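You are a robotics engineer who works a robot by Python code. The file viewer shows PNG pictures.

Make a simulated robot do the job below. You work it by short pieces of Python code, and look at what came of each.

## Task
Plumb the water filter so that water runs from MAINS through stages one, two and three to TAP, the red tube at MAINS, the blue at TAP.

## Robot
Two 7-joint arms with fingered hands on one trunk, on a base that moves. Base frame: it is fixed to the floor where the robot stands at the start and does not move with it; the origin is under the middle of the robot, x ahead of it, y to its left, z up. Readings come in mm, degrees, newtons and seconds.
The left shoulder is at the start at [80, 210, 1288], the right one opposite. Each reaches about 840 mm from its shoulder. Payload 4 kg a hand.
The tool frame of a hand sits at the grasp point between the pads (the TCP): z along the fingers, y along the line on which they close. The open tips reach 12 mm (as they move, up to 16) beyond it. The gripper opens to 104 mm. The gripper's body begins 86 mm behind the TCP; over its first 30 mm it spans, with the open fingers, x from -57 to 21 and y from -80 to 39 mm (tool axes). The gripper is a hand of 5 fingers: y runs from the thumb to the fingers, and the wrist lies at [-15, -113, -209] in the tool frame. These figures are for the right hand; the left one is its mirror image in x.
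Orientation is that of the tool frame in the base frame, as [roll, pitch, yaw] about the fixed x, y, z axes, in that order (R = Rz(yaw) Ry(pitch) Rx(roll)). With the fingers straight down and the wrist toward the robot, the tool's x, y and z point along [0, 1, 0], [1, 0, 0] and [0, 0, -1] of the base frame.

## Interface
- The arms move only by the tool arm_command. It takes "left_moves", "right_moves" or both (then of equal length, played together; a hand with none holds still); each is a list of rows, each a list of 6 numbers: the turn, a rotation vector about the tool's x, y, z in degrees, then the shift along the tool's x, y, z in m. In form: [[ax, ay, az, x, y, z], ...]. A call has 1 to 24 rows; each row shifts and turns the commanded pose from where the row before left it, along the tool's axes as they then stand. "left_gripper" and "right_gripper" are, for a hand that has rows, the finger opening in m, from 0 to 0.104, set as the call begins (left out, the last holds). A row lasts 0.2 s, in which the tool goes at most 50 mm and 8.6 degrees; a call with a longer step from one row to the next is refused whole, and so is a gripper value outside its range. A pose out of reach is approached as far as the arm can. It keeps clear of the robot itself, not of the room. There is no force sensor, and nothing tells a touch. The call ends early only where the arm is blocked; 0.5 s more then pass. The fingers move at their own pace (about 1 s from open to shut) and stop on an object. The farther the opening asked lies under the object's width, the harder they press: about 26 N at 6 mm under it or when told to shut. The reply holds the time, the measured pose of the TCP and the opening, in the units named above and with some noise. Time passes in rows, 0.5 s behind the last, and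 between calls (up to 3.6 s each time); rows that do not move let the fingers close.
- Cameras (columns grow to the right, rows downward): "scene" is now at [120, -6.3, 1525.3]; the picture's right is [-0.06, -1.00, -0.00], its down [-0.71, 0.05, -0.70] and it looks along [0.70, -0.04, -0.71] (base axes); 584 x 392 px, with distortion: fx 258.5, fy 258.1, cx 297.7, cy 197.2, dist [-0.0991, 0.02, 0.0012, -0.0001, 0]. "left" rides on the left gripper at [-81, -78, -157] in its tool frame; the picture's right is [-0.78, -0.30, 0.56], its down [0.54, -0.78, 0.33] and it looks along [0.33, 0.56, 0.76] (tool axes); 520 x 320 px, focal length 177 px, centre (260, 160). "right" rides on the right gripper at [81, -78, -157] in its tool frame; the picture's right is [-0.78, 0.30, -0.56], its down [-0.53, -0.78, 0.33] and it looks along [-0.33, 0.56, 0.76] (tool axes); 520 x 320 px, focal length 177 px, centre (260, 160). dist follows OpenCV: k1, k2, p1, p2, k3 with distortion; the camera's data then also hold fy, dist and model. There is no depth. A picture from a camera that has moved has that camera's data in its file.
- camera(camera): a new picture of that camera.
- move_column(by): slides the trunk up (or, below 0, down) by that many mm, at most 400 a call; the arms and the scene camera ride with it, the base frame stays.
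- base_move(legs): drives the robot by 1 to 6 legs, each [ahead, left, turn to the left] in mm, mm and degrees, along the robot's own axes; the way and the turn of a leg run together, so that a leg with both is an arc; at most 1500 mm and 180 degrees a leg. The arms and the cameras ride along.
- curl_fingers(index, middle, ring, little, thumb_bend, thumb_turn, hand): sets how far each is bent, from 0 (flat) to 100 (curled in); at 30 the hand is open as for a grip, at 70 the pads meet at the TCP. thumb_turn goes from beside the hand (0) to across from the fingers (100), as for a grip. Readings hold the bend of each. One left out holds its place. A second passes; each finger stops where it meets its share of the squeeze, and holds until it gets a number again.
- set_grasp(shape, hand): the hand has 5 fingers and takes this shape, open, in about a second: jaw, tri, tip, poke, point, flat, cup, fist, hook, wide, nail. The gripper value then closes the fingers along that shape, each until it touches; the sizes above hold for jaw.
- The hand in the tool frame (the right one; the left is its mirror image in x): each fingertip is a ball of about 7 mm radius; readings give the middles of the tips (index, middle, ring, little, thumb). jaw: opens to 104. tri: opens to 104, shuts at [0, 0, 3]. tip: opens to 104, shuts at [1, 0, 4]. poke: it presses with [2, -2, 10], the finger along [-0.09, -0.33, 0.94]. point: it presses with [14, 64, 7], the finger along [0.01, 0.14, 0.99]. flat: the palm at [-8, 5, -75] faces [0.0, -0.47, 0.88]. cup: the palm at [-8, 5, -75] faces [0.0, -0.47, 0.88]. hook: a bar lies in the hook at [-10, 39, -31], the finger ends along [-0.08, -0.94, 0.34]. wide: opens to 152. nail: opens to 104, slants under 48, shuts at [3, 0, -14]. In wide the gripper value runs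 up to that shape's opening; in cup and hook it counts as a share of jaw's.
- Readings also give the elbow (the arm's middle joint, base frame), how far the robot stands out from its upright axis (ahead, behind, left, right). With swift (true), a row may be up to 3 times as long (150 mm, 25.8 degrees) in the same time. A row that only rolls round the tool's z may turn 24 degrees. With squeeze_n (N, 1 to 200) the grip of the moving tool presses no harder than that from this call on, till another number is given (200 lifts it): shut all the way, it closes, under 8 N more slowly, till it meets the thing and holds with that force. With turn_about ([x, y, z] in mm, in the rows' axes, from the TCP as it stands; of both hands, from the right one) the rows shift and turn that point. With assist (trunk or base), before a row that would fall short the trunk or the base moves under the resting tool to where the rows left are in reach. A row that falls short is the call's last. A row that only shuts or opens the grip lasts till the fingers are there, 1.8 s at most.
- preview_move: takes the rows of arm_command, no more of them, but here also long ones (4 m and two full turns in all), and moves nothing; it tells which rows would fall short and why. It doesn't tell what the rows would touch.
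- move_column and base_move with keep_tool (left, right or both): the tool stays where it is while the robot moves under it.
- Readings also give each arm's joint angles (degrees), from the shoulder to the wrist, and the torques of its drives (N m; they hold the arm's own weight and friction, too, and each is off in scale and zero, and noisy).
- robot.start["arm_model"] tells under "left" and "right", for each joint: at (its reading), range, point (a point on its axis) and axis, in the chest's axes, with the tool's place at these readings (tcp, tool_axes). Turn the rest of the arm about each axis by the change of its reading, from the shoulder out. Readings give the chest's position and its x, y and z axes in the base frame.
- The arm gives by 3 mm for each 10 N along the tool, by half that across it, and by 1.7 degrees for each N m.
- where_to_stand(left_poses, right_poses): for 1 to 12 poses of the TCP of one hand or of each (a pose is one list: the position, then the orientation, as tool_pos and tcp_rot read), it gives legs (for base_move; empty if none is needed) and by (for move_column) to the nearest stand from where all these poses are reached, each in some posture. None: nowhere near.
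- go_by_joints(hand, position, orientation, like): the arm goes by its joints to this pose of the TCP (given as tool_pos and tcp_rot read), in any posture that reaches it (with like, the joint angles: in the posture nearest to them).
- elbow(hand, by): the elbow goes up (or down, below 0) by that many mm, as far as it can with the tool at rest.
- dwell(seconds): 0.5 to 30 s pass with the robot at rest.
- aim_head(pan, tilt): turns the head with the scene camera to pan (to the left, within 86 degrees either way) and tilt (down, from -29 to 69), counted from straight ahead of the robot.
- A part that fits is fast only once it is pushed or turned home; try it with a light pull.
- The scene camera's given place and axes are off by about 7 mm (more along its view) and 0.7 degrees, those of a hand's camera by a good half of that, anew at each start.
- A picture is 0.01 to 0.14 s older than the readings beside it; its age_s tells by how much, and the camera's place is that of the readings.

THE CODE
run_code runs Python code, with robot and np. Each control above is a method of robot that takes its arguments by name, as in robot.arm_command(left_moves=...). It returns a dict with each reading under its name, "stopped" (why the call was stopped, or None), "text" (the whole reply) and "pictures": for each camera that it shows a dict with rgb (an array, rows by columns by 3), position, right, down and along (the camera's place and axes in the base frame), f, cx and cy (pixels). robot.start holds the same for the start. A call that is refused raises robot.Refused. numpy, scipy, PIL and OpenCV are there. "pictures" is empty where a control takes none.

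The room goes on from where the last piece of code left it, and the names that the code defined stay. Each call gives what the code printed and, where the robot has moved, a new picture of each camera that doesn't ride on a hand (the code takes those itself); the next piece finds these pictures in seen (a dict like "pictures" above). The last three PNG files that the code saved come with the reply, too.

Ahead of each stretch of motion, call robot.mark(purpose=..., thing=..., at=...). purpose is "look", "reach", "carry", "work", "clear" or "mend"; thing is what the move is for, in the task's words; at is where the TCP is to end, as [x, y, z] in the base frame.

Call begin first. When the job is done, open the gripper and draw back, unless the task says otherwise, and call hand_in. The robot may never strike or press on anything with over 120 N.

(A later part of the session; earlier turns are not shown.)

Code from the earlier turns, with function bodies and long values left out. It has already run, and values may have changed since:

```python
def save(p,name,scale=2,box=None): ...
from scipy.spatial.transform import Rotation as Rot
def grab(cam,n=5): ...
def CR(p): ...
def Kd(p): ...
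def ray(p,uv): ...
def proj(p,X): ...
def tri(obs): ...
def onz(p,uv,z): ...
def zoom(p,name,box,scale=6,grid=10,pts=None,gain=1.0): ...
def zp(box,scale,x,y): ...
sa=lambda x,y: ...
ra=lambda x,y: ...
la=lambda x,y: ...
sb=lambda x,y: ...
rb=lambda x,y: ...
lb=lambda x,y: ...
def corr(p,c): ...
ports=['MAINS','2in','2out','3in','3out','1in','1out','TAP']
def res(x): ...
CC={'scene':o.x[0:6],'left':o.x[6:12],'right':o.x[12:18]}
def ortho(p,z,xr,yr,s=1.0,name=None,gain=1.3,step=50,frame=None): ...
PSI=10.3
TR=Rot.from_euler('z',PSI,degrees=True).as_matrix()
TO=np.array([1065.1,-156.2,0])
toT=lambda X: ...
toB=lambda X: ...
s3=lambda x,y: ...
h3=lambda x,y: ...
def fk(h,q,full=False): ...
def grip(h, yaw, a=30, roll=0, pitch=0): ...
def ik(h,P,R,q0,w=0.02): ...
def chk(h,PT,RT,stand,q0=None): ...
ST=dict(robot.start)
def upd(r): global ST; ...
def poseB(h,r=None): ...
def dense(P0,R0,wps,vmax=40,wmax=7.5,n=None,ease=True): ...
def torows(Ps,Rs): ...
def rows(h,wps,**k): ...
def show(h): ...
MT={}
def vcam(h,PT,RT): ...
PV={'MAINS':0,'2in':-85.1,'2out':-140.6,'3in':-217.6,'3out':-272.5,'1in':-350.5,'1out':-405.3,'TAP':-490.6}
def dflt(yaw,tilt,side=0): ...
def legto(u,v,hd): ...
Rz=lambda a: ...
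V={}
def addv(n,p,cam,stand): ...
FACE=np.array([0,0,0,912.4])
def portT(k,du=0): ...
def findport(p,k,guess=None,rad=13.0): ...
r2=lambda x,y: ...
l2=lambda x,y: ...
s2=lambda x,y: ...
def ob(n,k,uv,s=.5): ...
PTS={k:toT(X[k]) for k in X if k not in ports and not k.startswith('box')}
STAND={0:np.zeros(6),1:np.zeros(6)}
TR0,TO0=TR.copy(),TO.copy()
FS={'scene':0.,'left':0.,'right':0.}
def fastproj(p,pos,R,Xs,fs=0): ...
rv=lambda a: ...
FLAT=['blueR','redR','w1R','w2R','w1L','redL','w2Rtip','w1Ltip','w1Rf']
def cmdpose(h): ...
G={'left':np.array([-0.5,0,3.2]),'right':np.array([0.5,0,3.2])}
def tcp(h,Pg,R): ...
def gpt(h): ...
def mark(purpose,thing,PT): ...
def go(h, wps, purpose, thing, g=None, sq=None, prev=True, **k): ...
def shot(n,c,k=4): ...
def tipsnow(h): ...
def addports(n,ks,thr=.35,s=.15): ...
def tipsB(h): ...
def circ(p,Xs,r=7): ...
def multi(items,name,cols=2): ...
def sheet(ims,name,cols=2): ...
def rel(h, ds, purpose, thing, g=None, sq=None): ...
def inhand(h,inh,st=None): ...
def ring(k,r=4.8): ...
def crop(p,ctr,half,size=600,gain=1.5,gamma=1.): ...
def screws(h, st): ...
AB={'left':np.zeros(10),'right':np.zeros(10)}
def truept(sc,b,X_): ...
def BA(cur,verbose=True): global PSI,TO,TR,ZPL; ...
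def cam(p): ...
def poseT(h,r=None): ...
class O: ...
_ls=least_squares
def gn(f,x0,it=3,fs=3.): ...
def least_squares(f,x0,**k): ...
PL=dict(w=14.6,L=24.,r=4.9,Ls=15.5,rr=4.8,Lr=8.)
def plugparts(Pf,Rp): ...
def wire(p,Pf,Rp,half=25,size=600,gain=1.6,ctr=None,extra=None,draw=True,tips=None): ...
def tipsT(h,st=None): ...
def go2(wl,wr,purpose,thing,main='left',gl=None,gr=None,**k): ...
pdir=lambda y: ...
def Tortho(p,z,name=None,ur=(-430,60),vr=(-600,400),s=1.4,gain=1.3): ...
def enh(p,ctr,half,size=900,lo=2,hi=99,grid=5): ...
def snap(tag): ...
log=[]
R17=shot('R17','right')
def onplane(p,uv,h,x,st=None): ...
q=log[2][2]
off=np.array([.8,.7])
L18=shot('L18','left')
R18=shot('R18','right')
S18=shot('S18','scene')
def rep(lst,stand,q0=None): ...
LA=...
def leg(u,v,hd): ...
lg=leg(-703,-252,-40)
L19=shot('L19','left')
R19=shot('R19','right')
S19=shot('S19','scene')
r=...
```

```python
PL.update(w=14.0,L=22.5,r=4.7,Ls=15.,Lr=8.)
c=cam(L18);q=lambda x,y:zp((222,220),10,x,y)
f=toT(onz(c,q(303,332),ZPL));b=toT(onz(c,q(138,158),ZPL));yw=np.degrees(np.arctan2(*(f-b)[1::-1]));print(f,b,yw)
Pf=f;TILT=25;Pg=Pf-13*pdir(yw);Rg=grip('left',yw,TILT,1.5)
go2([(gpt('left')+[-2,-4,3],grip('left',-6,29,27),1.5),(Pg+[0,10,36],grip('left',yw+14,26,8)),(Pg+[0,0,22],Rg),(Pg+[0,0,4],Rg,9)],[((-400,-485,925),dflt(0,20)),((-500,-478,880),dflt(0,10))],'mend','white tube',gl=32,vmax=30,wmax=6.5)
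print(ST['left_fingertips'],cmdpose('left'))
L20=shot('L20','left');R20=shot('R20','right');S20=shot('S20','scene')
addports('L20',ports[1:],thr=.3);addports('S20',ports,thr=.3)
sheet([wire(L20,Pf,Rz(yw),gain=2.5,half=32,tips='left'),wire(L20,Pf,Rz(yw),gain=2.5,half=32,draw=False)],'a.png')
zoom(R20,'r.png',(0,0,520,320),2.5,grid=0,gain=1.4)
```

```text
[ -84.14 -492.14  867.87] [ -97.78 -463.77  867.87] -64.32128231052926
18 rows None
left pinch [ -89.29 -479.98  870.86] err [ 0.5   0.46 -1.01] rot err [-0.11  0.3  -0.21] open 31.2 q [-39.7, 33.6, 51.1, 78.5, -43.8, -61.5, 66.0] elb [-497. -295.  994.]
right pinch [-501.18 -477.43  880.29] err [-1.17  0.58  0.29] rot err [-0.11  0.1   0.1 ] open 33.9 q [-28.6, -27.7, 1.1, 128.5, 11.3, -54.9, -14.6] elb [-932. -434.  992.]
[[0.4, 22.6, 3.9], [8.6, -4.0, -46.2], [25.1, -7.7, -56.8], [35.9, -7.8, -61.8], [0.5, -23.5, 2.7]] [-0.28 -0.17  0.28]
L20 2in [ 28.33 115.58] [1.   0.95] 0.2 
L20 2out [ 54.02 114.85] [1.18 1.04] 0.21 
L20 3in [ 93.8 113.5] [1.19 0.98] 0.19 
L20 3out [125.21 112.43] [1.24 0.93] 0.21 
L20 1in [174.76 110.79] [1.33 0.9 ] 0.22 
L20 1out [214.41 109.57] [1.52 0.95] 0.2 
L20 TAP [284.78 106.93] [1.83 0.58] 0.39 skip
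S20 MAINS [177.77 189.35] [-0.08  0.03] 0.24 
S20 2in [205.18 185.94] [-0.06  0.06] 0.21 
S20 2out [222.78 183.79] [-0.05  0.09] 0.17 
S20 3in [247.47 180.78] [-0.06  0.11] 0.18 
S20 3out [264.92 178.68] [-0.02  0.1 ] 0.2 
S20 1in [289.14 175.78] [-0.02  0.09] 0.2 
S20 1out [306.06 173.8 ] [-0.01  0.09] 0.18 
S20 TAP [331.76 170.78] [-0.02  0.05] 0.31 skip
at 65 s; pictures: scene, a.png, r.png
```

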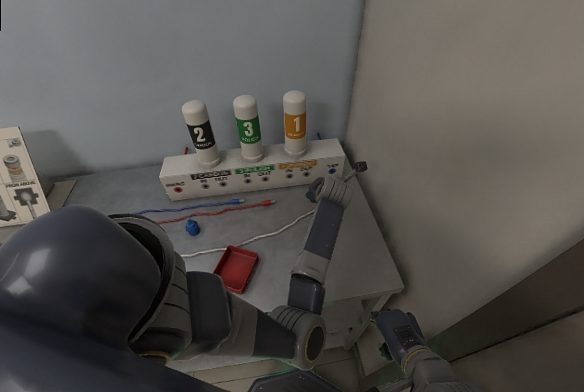

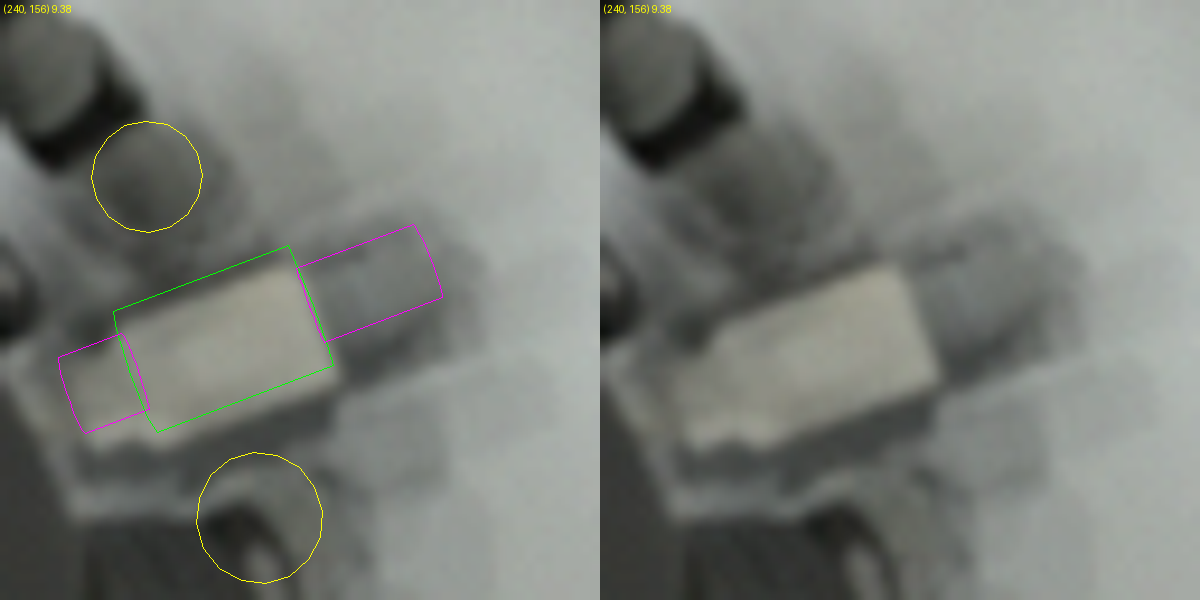

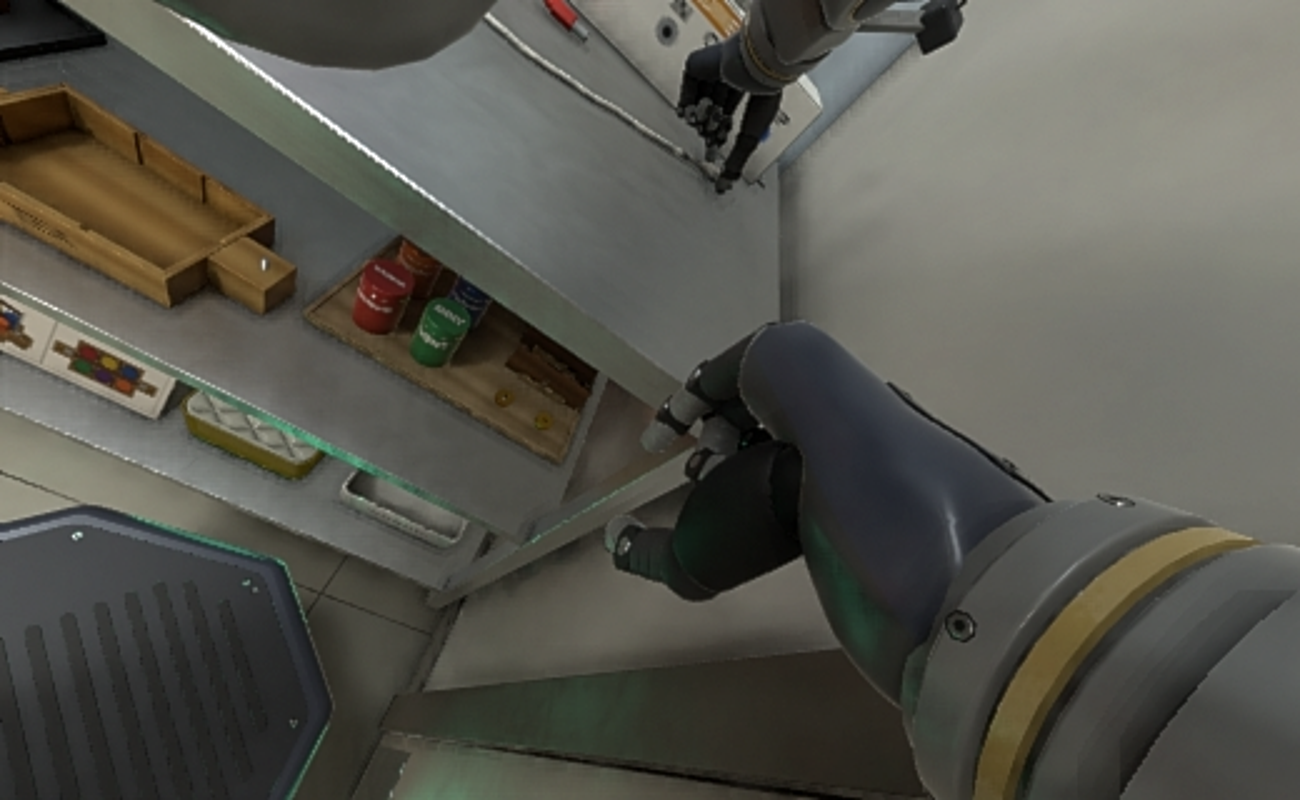

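```python
_screws=screws
def screws(h,st):
    W,U=_screws(h,st);return np.c_[W,np.zeros((3,3))],np.c_[U,np.eye(3)]
for h in AB: AB[h]=np.r_[AB[h],0,0,0]
import inspect
src='''
def BA(cur,verbose=True):
    global TR,TO,PSI,ZPL
    vn=[n for n in V if V[n]['obs'] or V[n].get('tip')];cnt={}
    for n in vn:
        for k in V[n]['obs']: cnt[k]=cnt.get(k,0)+1
    pk=[k for k in PTS if cnt.get(k,0)>0];sk=sorted(STAND);cs=['scene','left','right']
    for n in vn:
        p=V[n];p.setdefault('e',np.zeros(6));p['R']=CR(p);p['sc']={h:screws(h,p['st']) for h in AB};p['tp']=[]
        for h,i,uv in p.get('tip',[]):
            P,R=poseB(h,p['st']);p['tp'].append((h,P+R@p['st'][h+'_fingertips'][i],np.array(uv)))
        p['uv']=np.array([p['obs'][k][0] for k in p['obs']]).reshape(-1,2);p['sg']=np.array([p['obs'][k][1] for k in p['obs']])[:,None]
    x0=np.r_[np.concatenate([CC[c] for c in cs]),[FS[c] for c in cs],AB['left'],AB['right'],np.concatenate([STAND[s] for s in sk]),[PV[k] for k in ports[1:]],FACE[3],np.concatenate([V[n]['e'] for n in vn]),np.concatenate([PTS[k] for k in pk])]
    def un(x):
        C=dict(zip(cs,x[:18].reshape(3,6)));fs=dict(zip(cs,x[18:21]));B={'left':x[21:34],'right':x[34:47]};i=47
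        S=dict(zip(sk,x[i:i+6*len(sk)].reshape(-1,6)));i+=6*len(sk)
        pv=dict(zip(ports,np.r_[0,x[i:i+7]]));z=x[i+7];i+=8
        E=dict(zip(vn,x[i:i+6*len(vn)].reshape(-1,6)));i+=6*len(vn)
        P=dict(zip(pk,x[i:].reshape(-1,3)));return C,fs,S,pv,z,E,P,B
    def frame(s): return TR0@rv(s[:3]),TO0+s[3:]+np.array([0,0,900])-TR0@rv(s[:3])@np.array([0,0,900])
    cache={}
    def campose(n,c,B):
        p=V[n];key=(n,c.tobytes(),B[p['cam']].tobytes() if p['cam'] in B else 0)
        if key in cache: return cache[key]
        R=p['R'];pos=p['position']+R.T@c[3:];R2_=(R.T@rv(c[:3])).T
        if p['cam'] in B:
            sc=p['sc'][p['cam']];b=B[p['cam']];pos=truept(sc,b,pos);R2_=R2_@Rot.from_rotvec(sc[0]@b).as_matrix().T
        cache[key]=(pos,R2_);return pos,R2_
    def res(x,det=False):
        C,fs,S,pv,z,E,P,B=un(x);P=dict(P);P.update({k:np.array([0,pv[k],z]) for k in ports});r=[];D={}
        FR={s:frame(S[s]) for s in sk}
        for n in vn:
            p=V[n];pos,R2_=campose(n,C[p['cam']]+E[n],B)
            Rs,Os=FR[p['stand']];ks=list(p['obs']);D[n]={}
            if ks:
                e=fastproj(p,pos,R2_,np.array([P[k] for k in ks])@Rs.T+Os,fs[p['cam']])-p['uv']
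                if det: D[n]=dict(zip(ks,np.round(e,2)))
                r.append((e/p['sg']).ravel())
            if p['tp']:
                e=fastproj(p,pos,R2_,np.array([truept(p['sc'][h],B[h],X_) for h,X_,_ in p['tp']]),fs[p['cam']])-np.array([t[2] for t in p['tp']]);r.append(e.ravel()/.7)
                if det: D[n]['tips']=np.round(e,1).tolist()
            r.append(E[n]/np.array([.1]*3+[.5]*3))
        if det: return D
        r.append(C['scene']/np.array([.5]*3+[4,4,7]))
        for c in cs[1:]: r.append(C[c]/np.array([.35]*3+[2.5,2.5,4]));r.append(B[c]/np.array([.15]*7+[2.]*6))
        r.append(np.array([fs[c] for c in cs])/.003)
        for s in sk: r.append(S[s]/np.array([.04,.04,1,20,20,.3]))
        zs=np.array([P[k][2] for k in FLAT if k in P]);r.append((zs-zs.mean())/.5)
        return np.concatenate(r)
    o=gn(res,x0,it=2)
    C,fs,S,pv,z,E,P,B=un(o.x);CC.update(C);FS.update(fs);STAND.update(S);PV.update(pv);FACE[3]=z;PTS.update(P);AB.update(B)
    TR,TO=frame(S[cur]);PSI=np.degrees(np.arctan2(TR[1,0],TR[0,0]));ZPL=np.mean([P[k][2] for k in FLAT if k in P])
    for n in V:
        p=V[n];p.pop('fit',None)
        if n in E: p['e']=E[n]
        q=cam(p);Rs,Os=frame(S[q['stand']]);M=TR@Rs.T
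        q['position']=M@(q['position']-Os)+TO
        for k in('right','down','along'): q[k]=M@q[k]
        p['fit']=q
    if verbose:
        print('cost',round(o.cost,1),'n',len(o.fun));[print(c,C[c],round(fs[c],4)) for c in cs];print('stands',S);print('arms',B);print('ports',np.array([pv[k] for k in ports]),'z %.2f'%z,'plug z %.2f'%ZPL)
    return res(o.x,True)
'''
exec(src)
D=BA(2);print(L19['e'],L20['e'],D['L19'],D['L20'])
c=cam(L20);q=lambda x,y:zp((240,156),9.375,x,y)
f=toT(onz(c,q(317,321),ZPL));b=toT(onz(c,q(78,412),ZPL));yw=np.degrees(np.arctan2(*(f-b)[1::-1]));print(f,b,yw,gpt('left'))
sheet([wire(L20,f,Rz(yw),gain=2.5,half=32,tips='left')],'a.png',1)
```

```text
cost 41.2 n 612
scene [ -0.2   -0.25   0.01   2.61   3.63 -12.56] -0.0008
left [-0.38  0.17  0.32 -0.01 -0.62 -4.66] -0.0008
right [-0.1   0.53  0.01 -1.27 -0.76 -2.75] -0.0004
stands {0: array([-0.  ,  0.  ,  0.25,  3.58, -3.38, -0.01]), 1: array([ 0.01,  0.  ,  0.23,  4.68, -1.01,  0.01]), 2: array([-0.01, -0.  ,  0.21,  4.28, -2.37,  0.  ])}
arms {'left': array([ 0.04, -0.04, -0.08,  0.02,  0.08, -0.11,  0.03,  1.2 ,  0.19, -0.42,  2.93,  0.3 , -0.42]), 'right': array([ 0.01,  0.01,  0.1 , -0.02, -0.02,  0.03, -0.03, -1.97,  0.19,  0.39, -2.02,  0.31,  0.39])}
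ports [   0.    -87.31 -143.49 -222.6  -278.77 -357.87 -413.98 -500.99] z 909.18 plug z 867.87
[ 0.04  0.02  0.01  0.14 -0.41  0.24] [ 0.   -0.05  0.04  0.09  0.11 -0.29] {'3in': array([0.08, 0.11]), '3out': array([ 0.02, -0.09]), '1in': array([0.02, 0.09]), '1out': array([-0.06, -0.29])} {'2in': array([0.09, 0.02]), '2out': array([-0.09, -0.07]), '3in': array([-0.07, -0.02]), '3out': array([-0.03,  0.03]), '1in': array([0.03, 0.05]), '1out': array([ 0.07, -0.01])}
[ -84.49 -491.06  867.81] [ -97.78 -463.56  867.81] -64.20273270509456 [ -87.57 -477.81  870.48]
at 65 s; pictures: a.png
```

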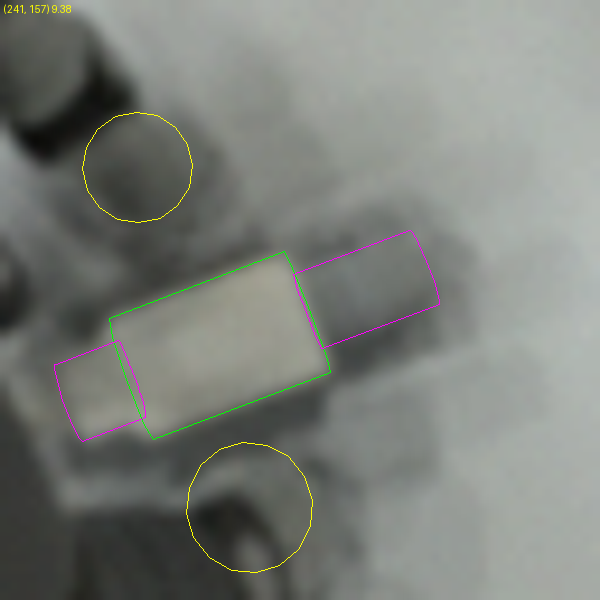

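```python
Pf=f;log=[]
rel('left',[(-2,-1.8,-4.3)],'mend','white tube');print(tipsT('left')[[0,4]],cmdpose('left'))
rel('left',[(0,0,0)],'mend','white tube',g=0,sq=15);snap('shut');L21=shot('L21','left')
P6,R6_=poseT('left');INH=(R6_.T@(Pf-P6),R6_.T@Rz(yw));g0=gpt('left')
go('left',[(g0+[0,0,14],grip('left',yw+2,TILT,1.5),9),((-74,-440,902),grip('left',-25,TILT,1))],'carry','white tube to 1 OUT',vmax=20,wmax=6);snap('half')
go('left',[((-48,PV['1out'],910),grip('left',0,TILT,0))],'carry','white tube to 1 OUT',vmax=15,wmax=5);snap('there')
L22=shot('L22','left');R22=shot('R22','right')
ex=[ring('1out'),ring('1out',11)]
sheet([wire(p,*inhand('left',INH,p['st']),gain=2.3,half=35,extra=ex) for _,p,_ in log]+[wire(p,*inhand('left',INH,p['st']),gain=2.3,half=35,draw=False) for _,p,_ in log],'a.png',3)
zoom(L22,'l.png',(0,0,520,320),2.5,grid=0,gain=1.4);zoom(R22,'r.png',(180,0,340,100),7,grid=0,gain=1.6)
```

```text
pinch [ -89.87 -479.38  866.77] moved [-2.33 -1.59 -3.7 ] turn [ 0.28 -0.57 -0.  ] open 31.9 stopped None tq [0.16, 11.54, -2.08, 4.92, -0.12, 0.08, 0.02]
[[ -68.42 -469.09  865.94]
 [-111.4  -488.78  867.76]] [ 0.11 -0.13 -0.02]
pinch [ -89.81 -480.72  866.58] moved [ 0.06 -1.33 -0.2 ] turn [-0.08  0.16  0.22] open 12.3 stopped None tq [0.41, 11.02, -2.15, 6.51, -0.43, 0.24, -0.06]
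shut 67.6 12.3 [-1.3, 11.0, 4.1] [0.0, -14.9, 1.5] [67.0, 97.0, 99.0, 100.0, 64.0, 100.0]
9 rows; pinch [ -72.35 -438.4   902.03] err [1.66 1.6  0.04] rot err [0.04 0.13 0.1 ] open 10.2 q [-36.9, 46.6, 50.1, 65.5, -73.4, -80.8, 105.8] elb [-474. -350. 1035.]
half 69.8 10.2 [-1.3, 11.0, 4.1] [-0.2, -14.9, 3.4] [66.0, 100.0, 100.0, 100.0, 64.0, 100.0]
6 rows; pinch [ -48.8  -413.43  910.85] err [-0.8   0.57  0.85] rot err [-0.34  0.04 -0.37] open 10.5 q [-25.0, 58.1, 48.5, 44.3, -82.7, -92.7, 129.9] elb [-417. -371. 1080.]
there 71.5 10.5 [-1.3, 11.0, 4.1] [-0.2, -14.9, 3.4] [66.0, 100.0, 100.0, 100.0, 64.0, 100.0]
at 72 s; pictures: scene, a.png, l.png, r.png
```

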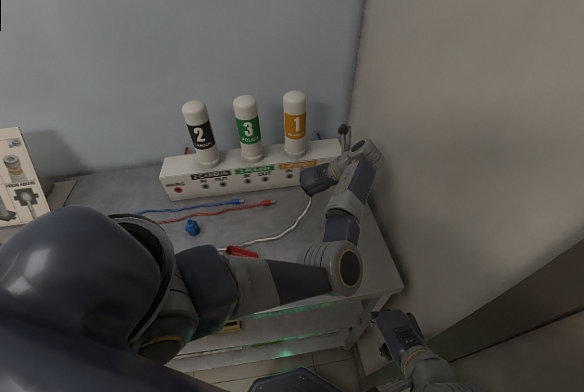

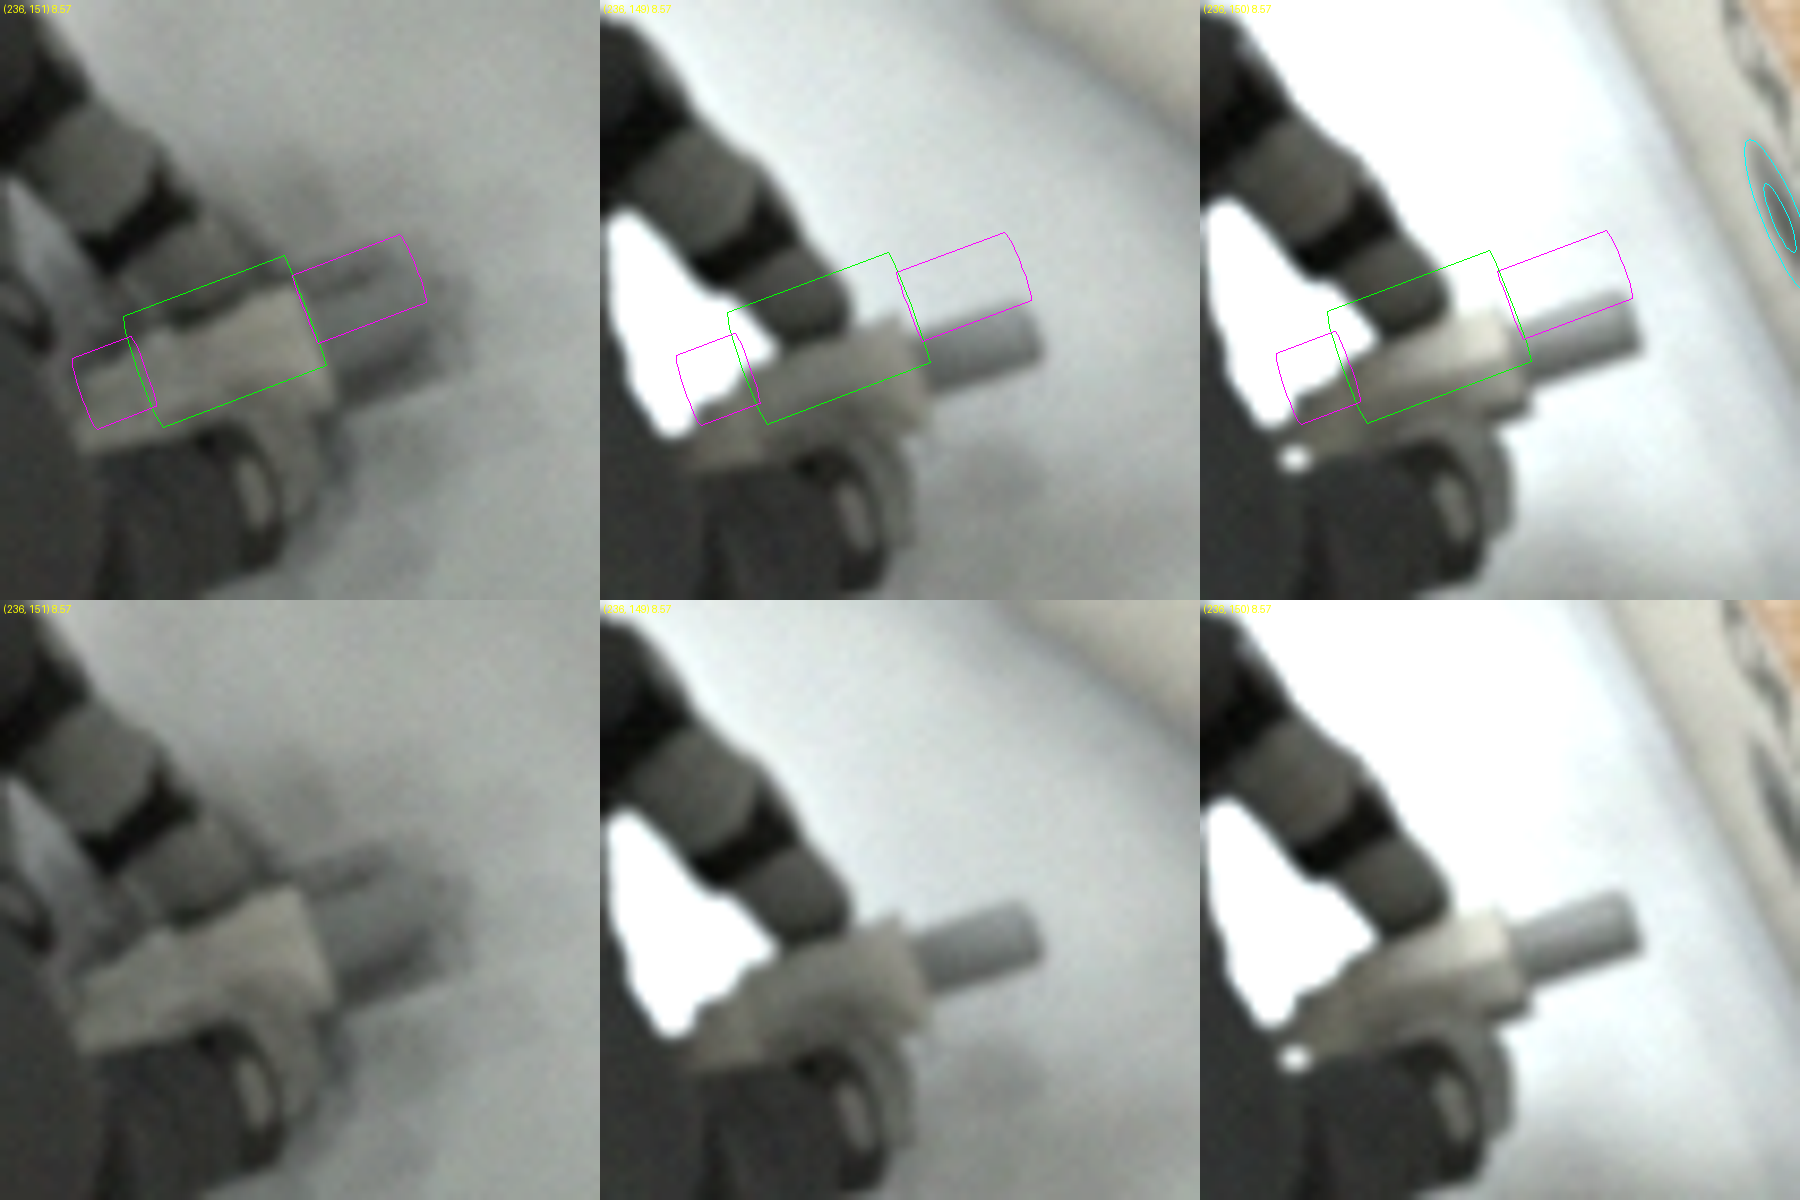

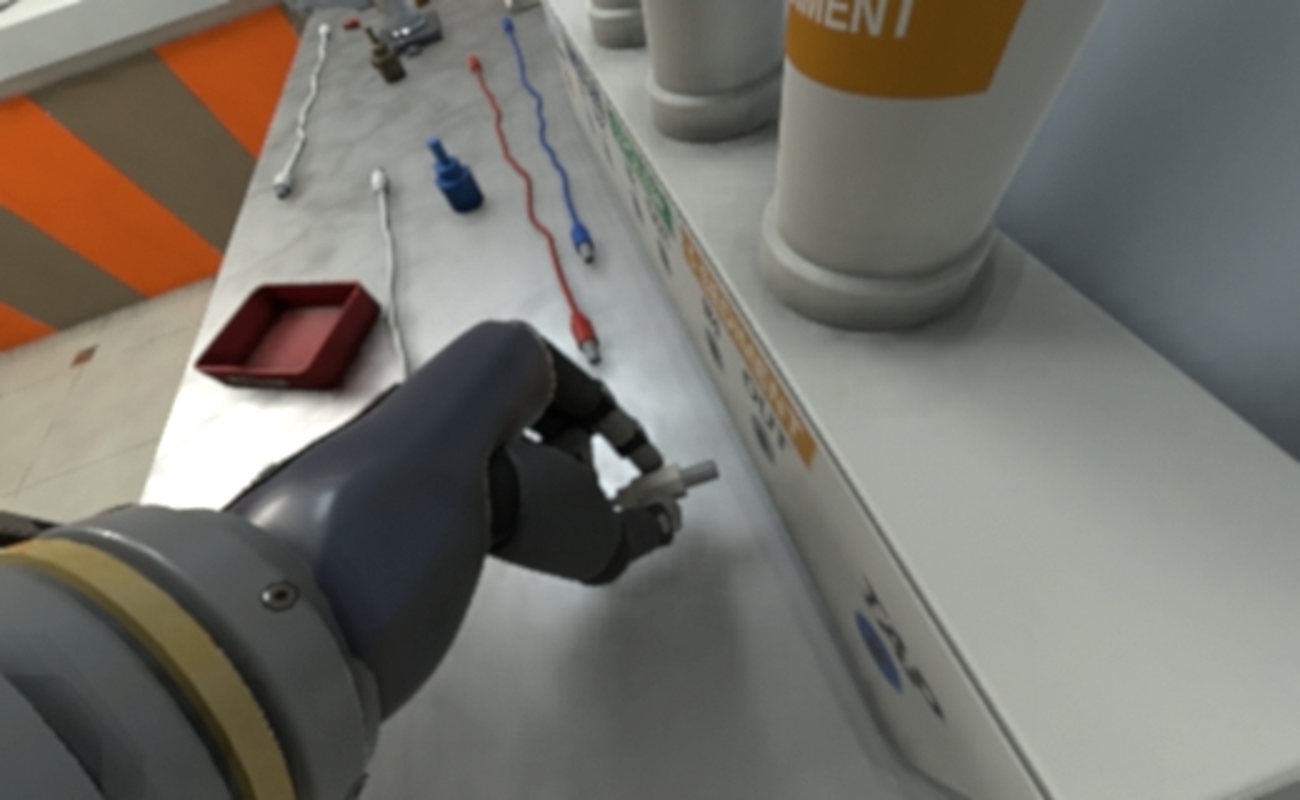

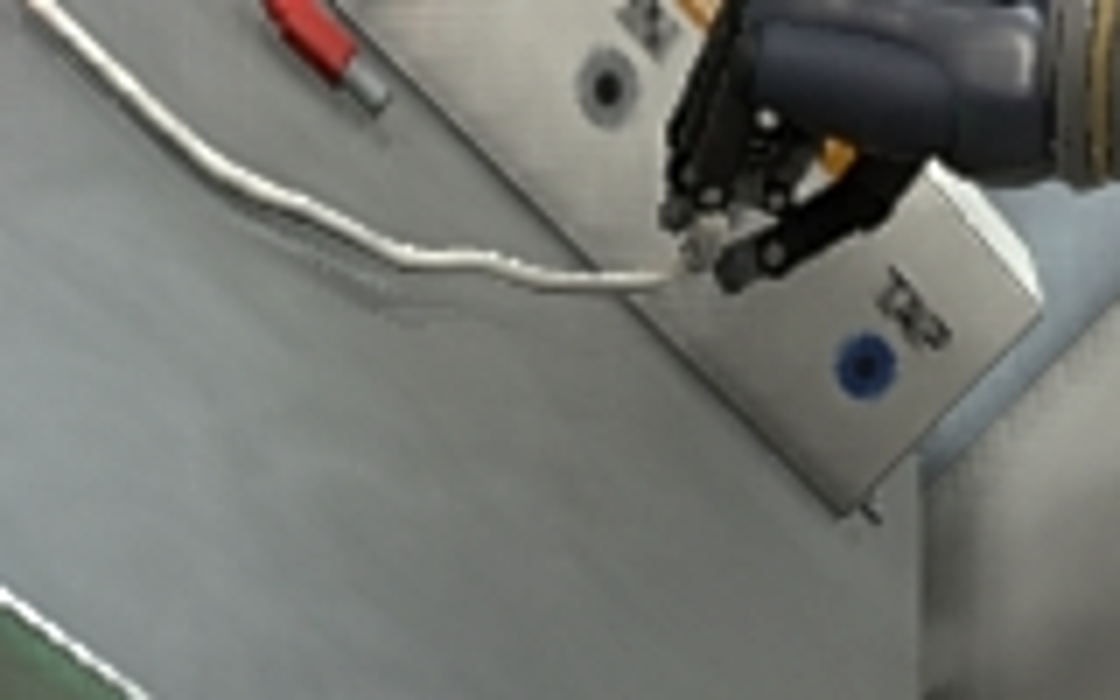

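```python
def resect(n,ks,rad=12,thr=.36,s=.2,quiet=False):
    # refine one picture's pose from the ports it shows
    p=V[n];p.pop('fit',None);p['e']=np.zeros(6);o={}
    for k in ks:
        r=findport(p,k,rad=rad)
        if r is None: continue
        if not quiet: print(' ',n,k,r[0],r[0]-proj(cam(p),toB(portT(k))),round(r[1],2))
        if r[1]<thr: o[k]=r[0];ob(n,k,r[0],s)
    def f(e):
        p['e']=e;c=cam(p);return np.r_[np.ravel([proj(c,toB(portT(k)))-o[k] for k in o])/s,e/np.array([.12]*3+[.8]*3)]
    p['e']=_ls(f,np.zeros(6),diff_step=None).x if o else np.zeros(6);p['fit']=cam(p);print(n,'e',p['e'],list(o));return o
def camT(p):
    c=cam(p);return toT(c['position']),TR.T@CR(c).T
def tocam(p,Pf,Rp): o,R=camT(p);return R.T@(Pf-o),R.T@Rp
def fromcam(p,pc): o,R=camT(p);return o+R@pc[0],R@pc[1]
resect('L21',ports[1:7]);resect('L22',['3out','1in','1out','TAP'],thr=.42)
L23=shot('L23','left',8)
sheet([enh(L21,(270,191),25,lo=10),enh(L23,(284,186),30,lo=10)],'a.png')
print(ST['t'])
```

```text
L21 2in [ 28.01 114.53] [-1.14 -0.06] 0.24
  L21 2out [ 53.24 113.58] [-0.86  0.04] 0.23
  L21 3in [ 92.39 111.93] [-0.73  0.05] 0.21
  L21 3out [123.43 110.62] [-0.63  0.05] 0.22
  L21 1in [172.55 108.55] [-0.53  0.05] 0.22
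  L21 1out [211.95 106.94] [-0.47  0.11] 0.21
L21 e [ 0.01  0.1  -0.    0.12 -0.18  0.2 ] ['2in', '2out', '3in', '3out', '1in', '1out']
  L22 3out [265.28 102.62] [0.57 0.42] 0.17
  L22 1in [285.29 139.51] [0.95 0.59] 0.2
  L22 1out [304.82 175.62] [1.39 1.01] 0.23
  L22 TAP [350.78 259.89] [2.53 1.45] 0.52
L22 e [ 0.04 -0.04  0.05 -0.93 -0.79  0.97] ['3out', '1in', '1out']
71.5
at 72 s; pictures: a.png
```

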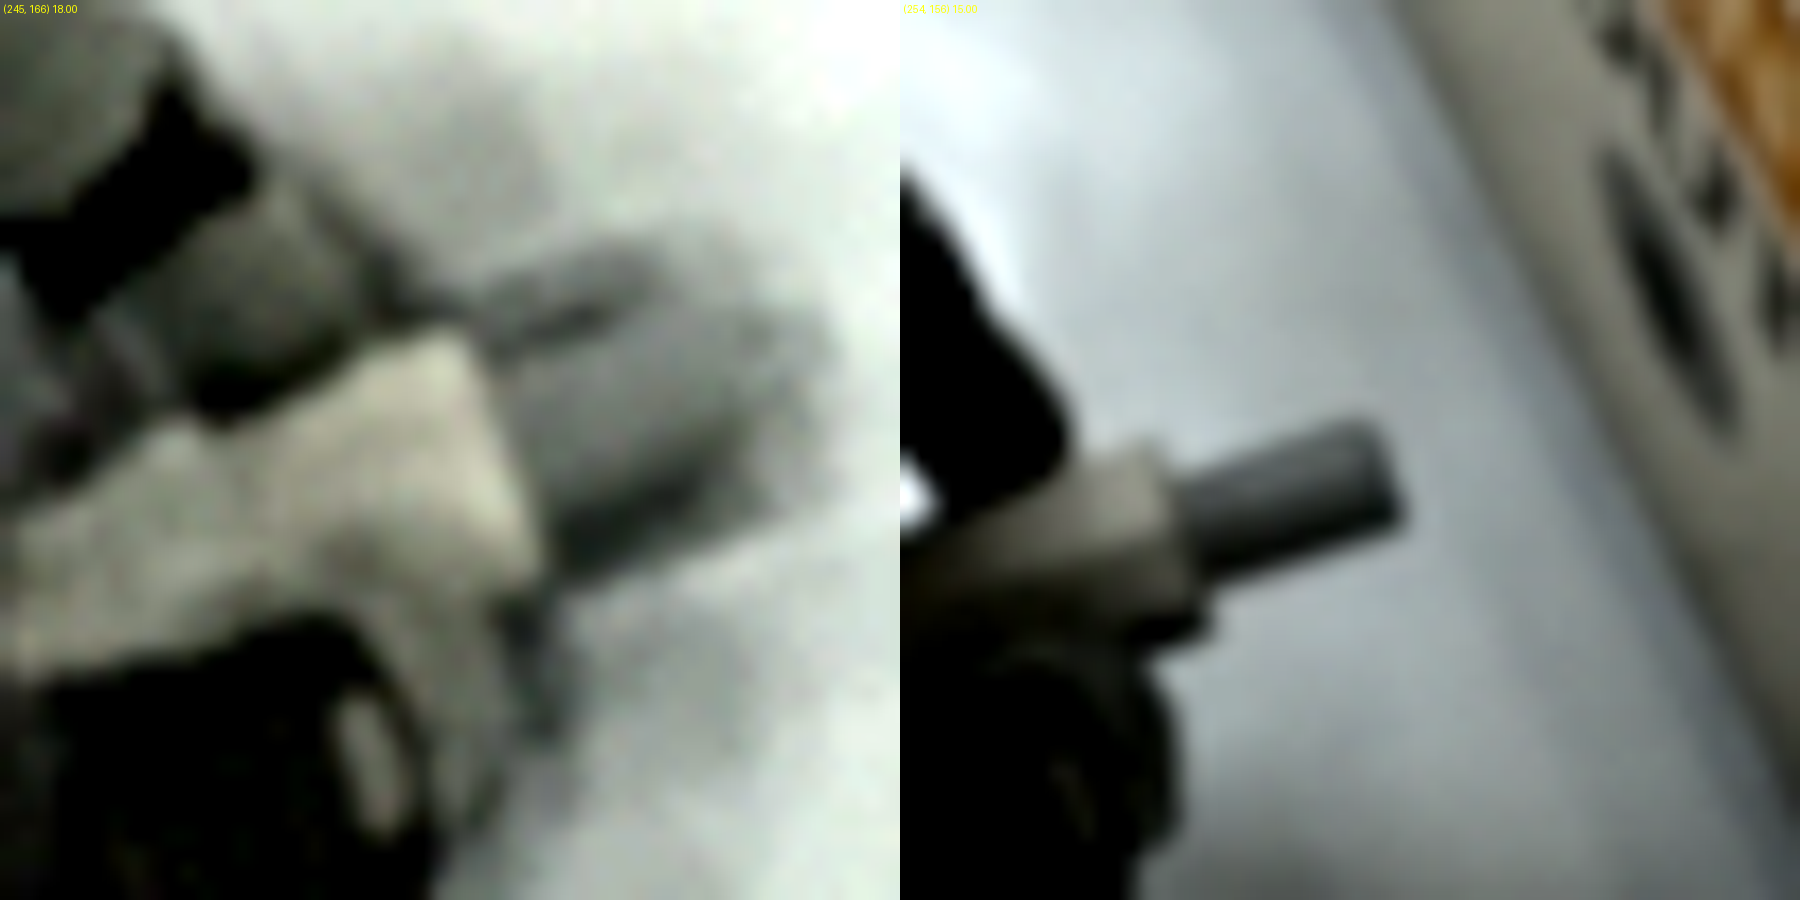

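```python
PL.update(r=4.05)
def plugpose(pref,uv_ref,p,uvb,uvt):
    # front-face centre: height over the pinch as on the table; image shifts since then are taken as sideways
    Xr=toT(onz(cam(pref),uv_ref,ZPL));Pr,Rr=poseT('left' if pref['cam']=='left' else 'right',pref['st'])
    o,R=camT(pref);xc=R.T@(Xr-o);nc=R.T@np.array([0,0,1.])
    o,R=camT(p);X0=o+R@xc;n=R@nc;out=[]
    for uv in(uvb,uvt):
        a,v=ray(cam(p),uv);a=toT(a);v=TR.T@v;out.append(a+v*((X0-a)@n)/(v@n))
    return out[0],out[1],X0
b,t,X0=plugpose(L21,(272.4,190.6),L22,(272.6,191.1),(286.2,186.9))
d=(t-b)/np.linalg.norm(t-b);print(X0,b,t,np.linalg.norm(t-b),np.degrees(np.arctan2(d[1],d[0])),np.degrees(np.arcsin(d[2])),'port',portT('1out'),'pinch',gpt('left'),tipsT('left')[[0,4]])
Rp=Rz(np.degrees(np.arctan2(d[1],d[0])))
R22['rgb']=grab('right',10)['rgb'];resect('R22',['1in','TAP'],rad=13,thr=.45)
sheet([wire(L22,b,Rp,gain=1.6,half=35,extra=ex),wire(R22,b,Rp,gain=2,half=14,extra=ex,tips='left'),wire(R22,b,Rp,gain=2,half=14,draw=False)],'a.png',3)
```

```text
[ -39.77 -417.35  909.97] [ -39.77 -417.98  909.96] [ -24.21 -419.07  909.93] 15.600906345398997 -4.026221873627576 -0.10682600477749696 port [   0.   -413.98  909.18] pinch [ -48.8  -413.43  910.85] [[ -47.3  -402.44  910.79]
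 [ -48.76 -428.33  911.11]]
  R22 1in [266.36  12.26] [ 0.23 -0.26] 0.22
  R22 TAP [303.23  51.92] [ 0.23 -0.24] 0.33
R22 e [-0.04 -0.04 -0.02 -0.16  0.12  0.09] ['1in', 'TAP']
at 72 s; pictures: a.png
```

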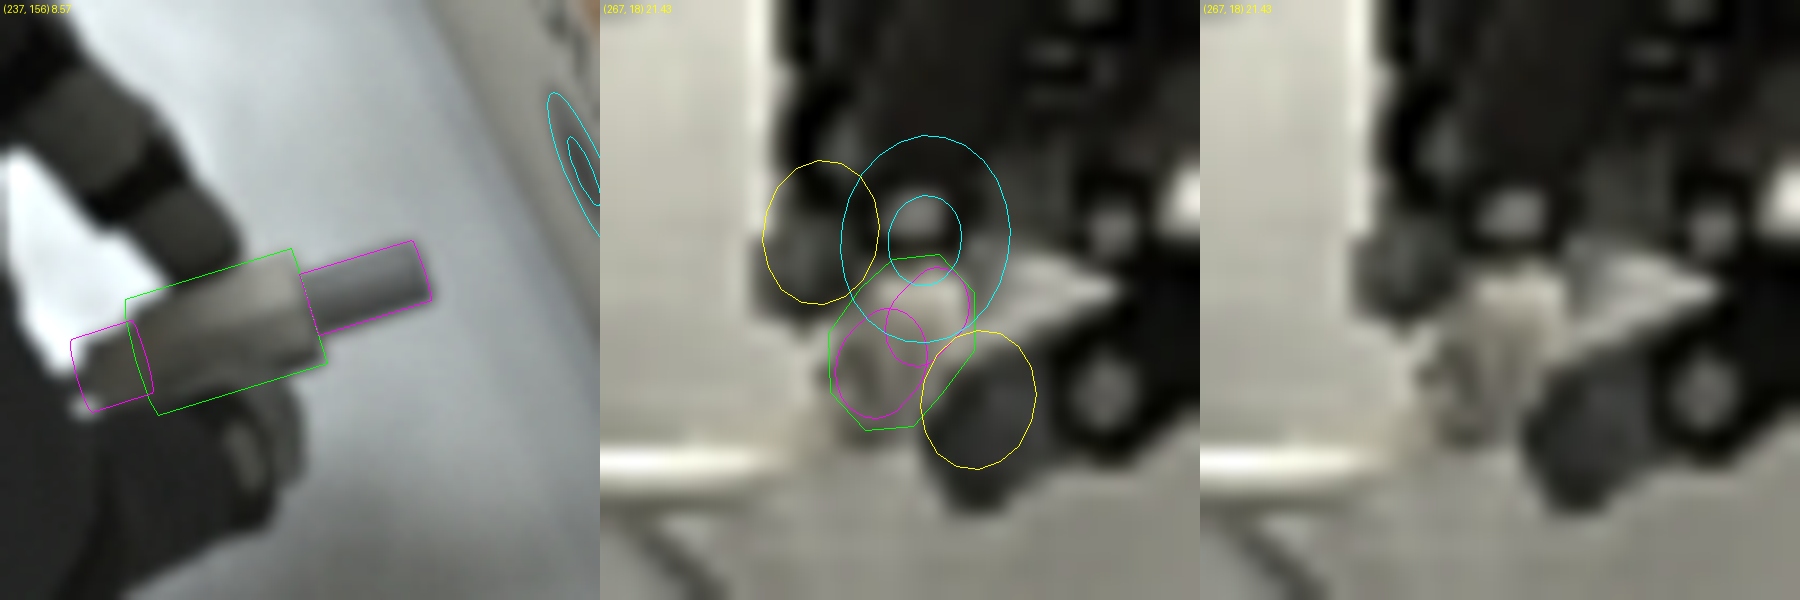

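```python
def nudge(h,about,d,yaw=0,pitch=0,n=None,purpose='carry',thing='',sq=None):
    P,R=poseT(h);Q=Rot.from_euler('ZY',[yaw,-pitch],degrees=True).as_matrix();about=np.array(about,float)
    P2=about+Q@(P-about)+np.array(d,float);R2_=Q@R
    rw=torows(*dense(P,R,[(P2,R2_)],vmax=8,wmax=2.5,n=n))
    mark(purpose,thing,P2);a={h+'_moves':rw}
    if sq: a['squeeze_n']=sq
    r=upd(robot.arm_command(**a));P3,R3=poseT(h)
    print(len(rw),'rows; err',P3-P2,'rot',np.degrees(Rot.from_matrix(R3@R2_.T).as_rotvec()),'open',ST[h+'_opening'],r['stopped'],'q',ST[h+'_joint angles'])
nudge('left',t,(20,5.1,-0.3),yaw=4,thing='white tube to 1 OUT')
L24=shot('L24','left',8);R24=shot('R24','right',8);resect('L24',['3out','1in','1out'],thr=.4);resect('R24',['1in','TAP'],rad=13,thr=.45)
print(ST['left_fingertips'])
sheet([enh(L24,(278,188),25,lo=5),enh(R24,(283,31),14,lo=5)],'a.png')
```

```text
3 rows; err [-2.34 -0.18 -2.42] rot [ 0.31 -0.28  0.34] open 10.6 None q [-19.2, 62.3, 47.7, 33.8, -84.0, -93.6, 136.8]
  L24 3out [260.49 106.73] [0.13 0.37] 0.38
  L24 1in [275.62 146.38] [0.39 0.6 ] 0.37
  L24 1out [291.47 187.74] [1.69 3.39] 0.47
L24 e [ 0.03 -0.01  0.01 -0.3  -0.55  0.2 ] ['3out', '1in']
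  R24 1in [266.33  12.28] [ 0.21 -0.27] 0.23
  R24 TAP [303.22  51.97] [ 0.24 -0.23] 0.33
R24 e [-0.04 -0.03 -0.02 -0.15  0.12  0.1 ] ['1in', 'TAP']
[[-1.3, 11.0, 4.1], [7.7, -2.9, -58.2], [24.8, -4.0, -65.0], [37.3, -5.9, -71.1], [-0.2, -14.9, 3.4]]
at 74 s; pictures: scene, a.png
```

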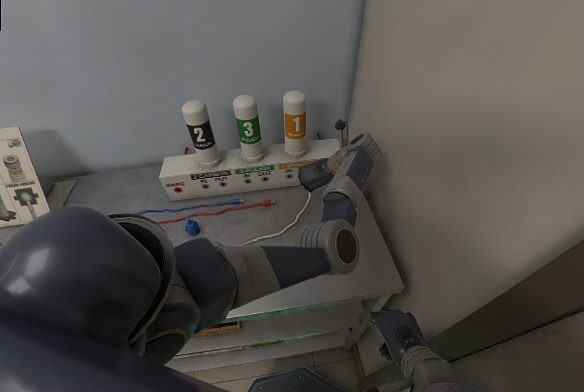

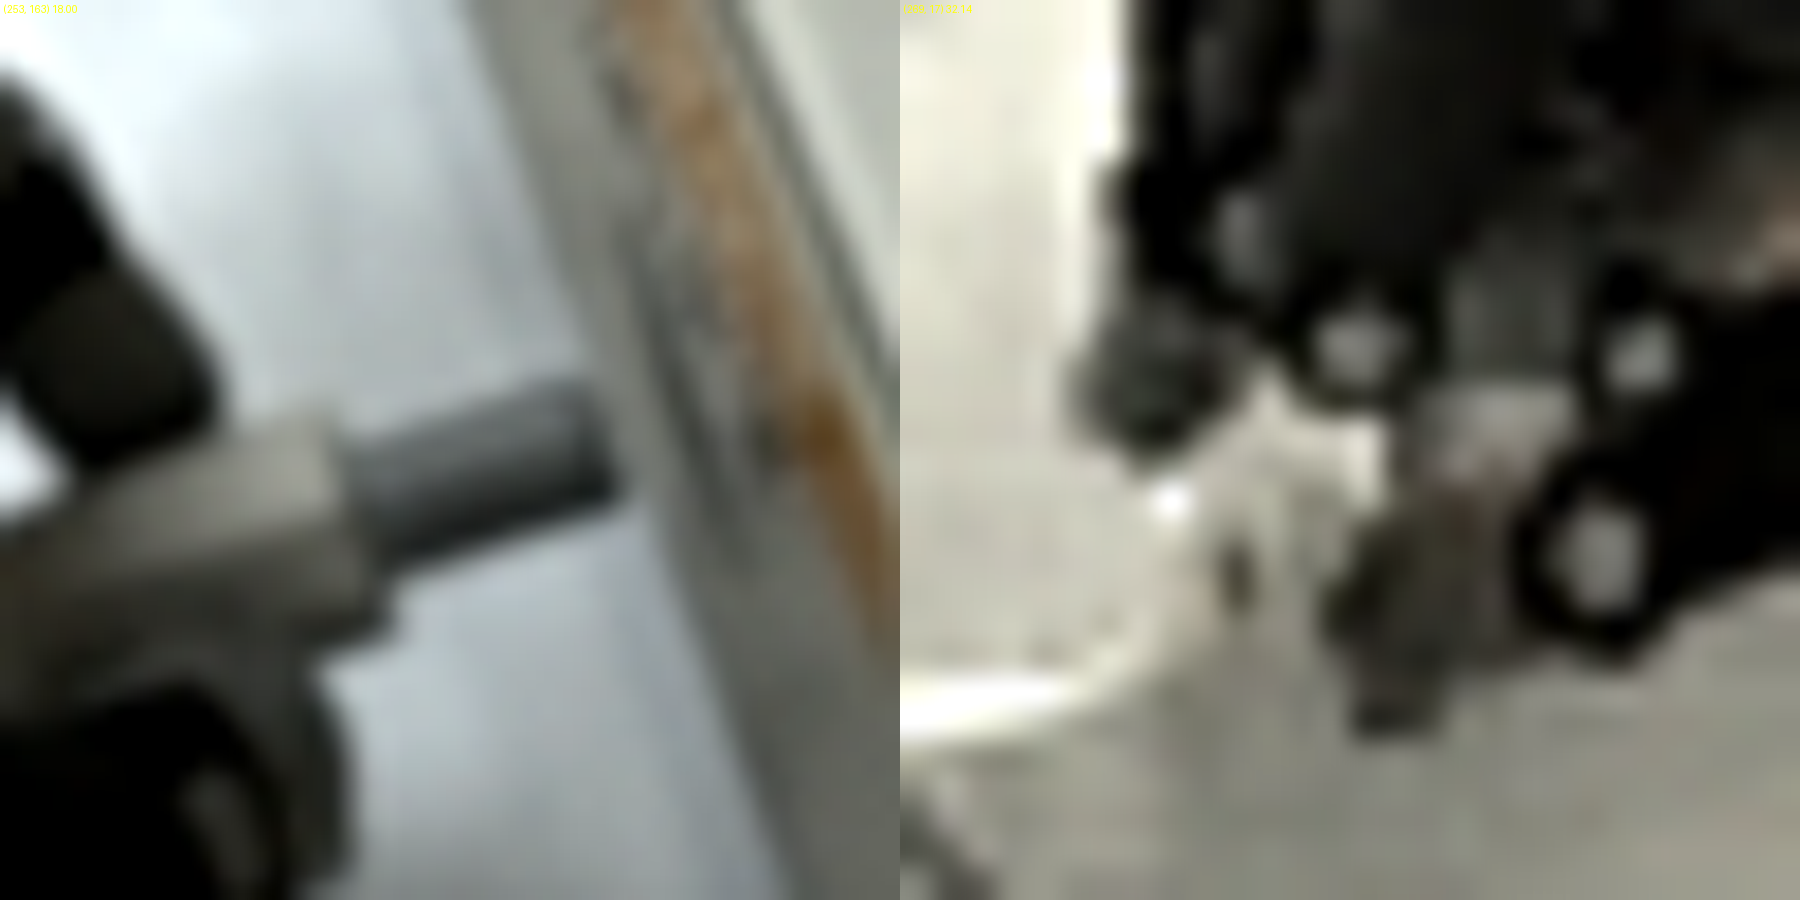

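```python
def resect2(n,o,s=.25):
    p=V[n];p.pop('fit',None)
    for k in o: ob(n,k,o[k],s)
    def f(e):
        p['e']=e;c=cam(p);return np.r_[np.ravel([proj(c,toB(portT(k)))-p['obs'][k][0] for k in p['obs']])/s,e/np.array([.12]*3+[.8]*3)]
    p['e']=_ls(f,np.zeros(6)).x;p['fit']=cam(p);print(n,'e',p['e'])
resect2('L24',{'1out':(290.2,184.8)})
b,t,X0=plugpose(L21,(272.4,190.6),L24,(272.6,190.6),(285.8,186.7))
d=(t-b)/np.linalg.norm(t-b);print(X0,b,t,np.linalg.norm(t-b),np.degrees(np.arctan2(d[1],d[0])),'port',portT('1out'),'pinch',gpt('left'),tipsT('left')[[0,4]],cmdpose('left'))
for n in('L20','L21','L22','L24'):
    P,R=poseB('left',V[n]['st']);print(n,R.T@(V[n]['position']-P),np.degrees(Rot.from_matrix(MT['left'][1].T@CR(V[n])@R).as_rotvec()),V[n]['age_s'])
Rp=Rz(np.degrees(np.arctan2(d[1],d[0])))
sheet([wire(L24,b,Rp,gain=1.6,half=28,extra=ex),wire(R24,b,Rp,gain=2,half=14,extra=ex,tips='left'),wire(R24,b,Rp,gain=2,half=14,draw=False)],'a.png',3)
```

```text
L24 e [ 0.04 -0.01  0.02 -0.34 -0.43  0.04]
[ -20.56 -414.55  909.65] [ -20.35 -414.61  909.65] [  -5.25 -414.78  909.72] 15.100661747045379 -0.6416770138190421 port [   0.   -413.98  909.18] pinch [ -31.46 -410.22  908.14] [[ -30.79 -399.14  908.14]
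 [ -30.29 -425.07  908.33]] [1.61 0.01 1.56]
L20 [ -81.81  -78.99 -156.05] [-0.15  0.16 -0.01] 0.037
L21 [ -81.99  -79.58 -156.38] [-0.03 -0.13 -0.24] 0.032
L22 [ -79.66  -80.28 -155.31] [ 0.02 -0.03 -0.05] 0.049
L24 [ -80.98  -79.99 -156.99] [-0.2   0.05 -0.18] 0.039
at 74 s; pictures: scene, a.png
```

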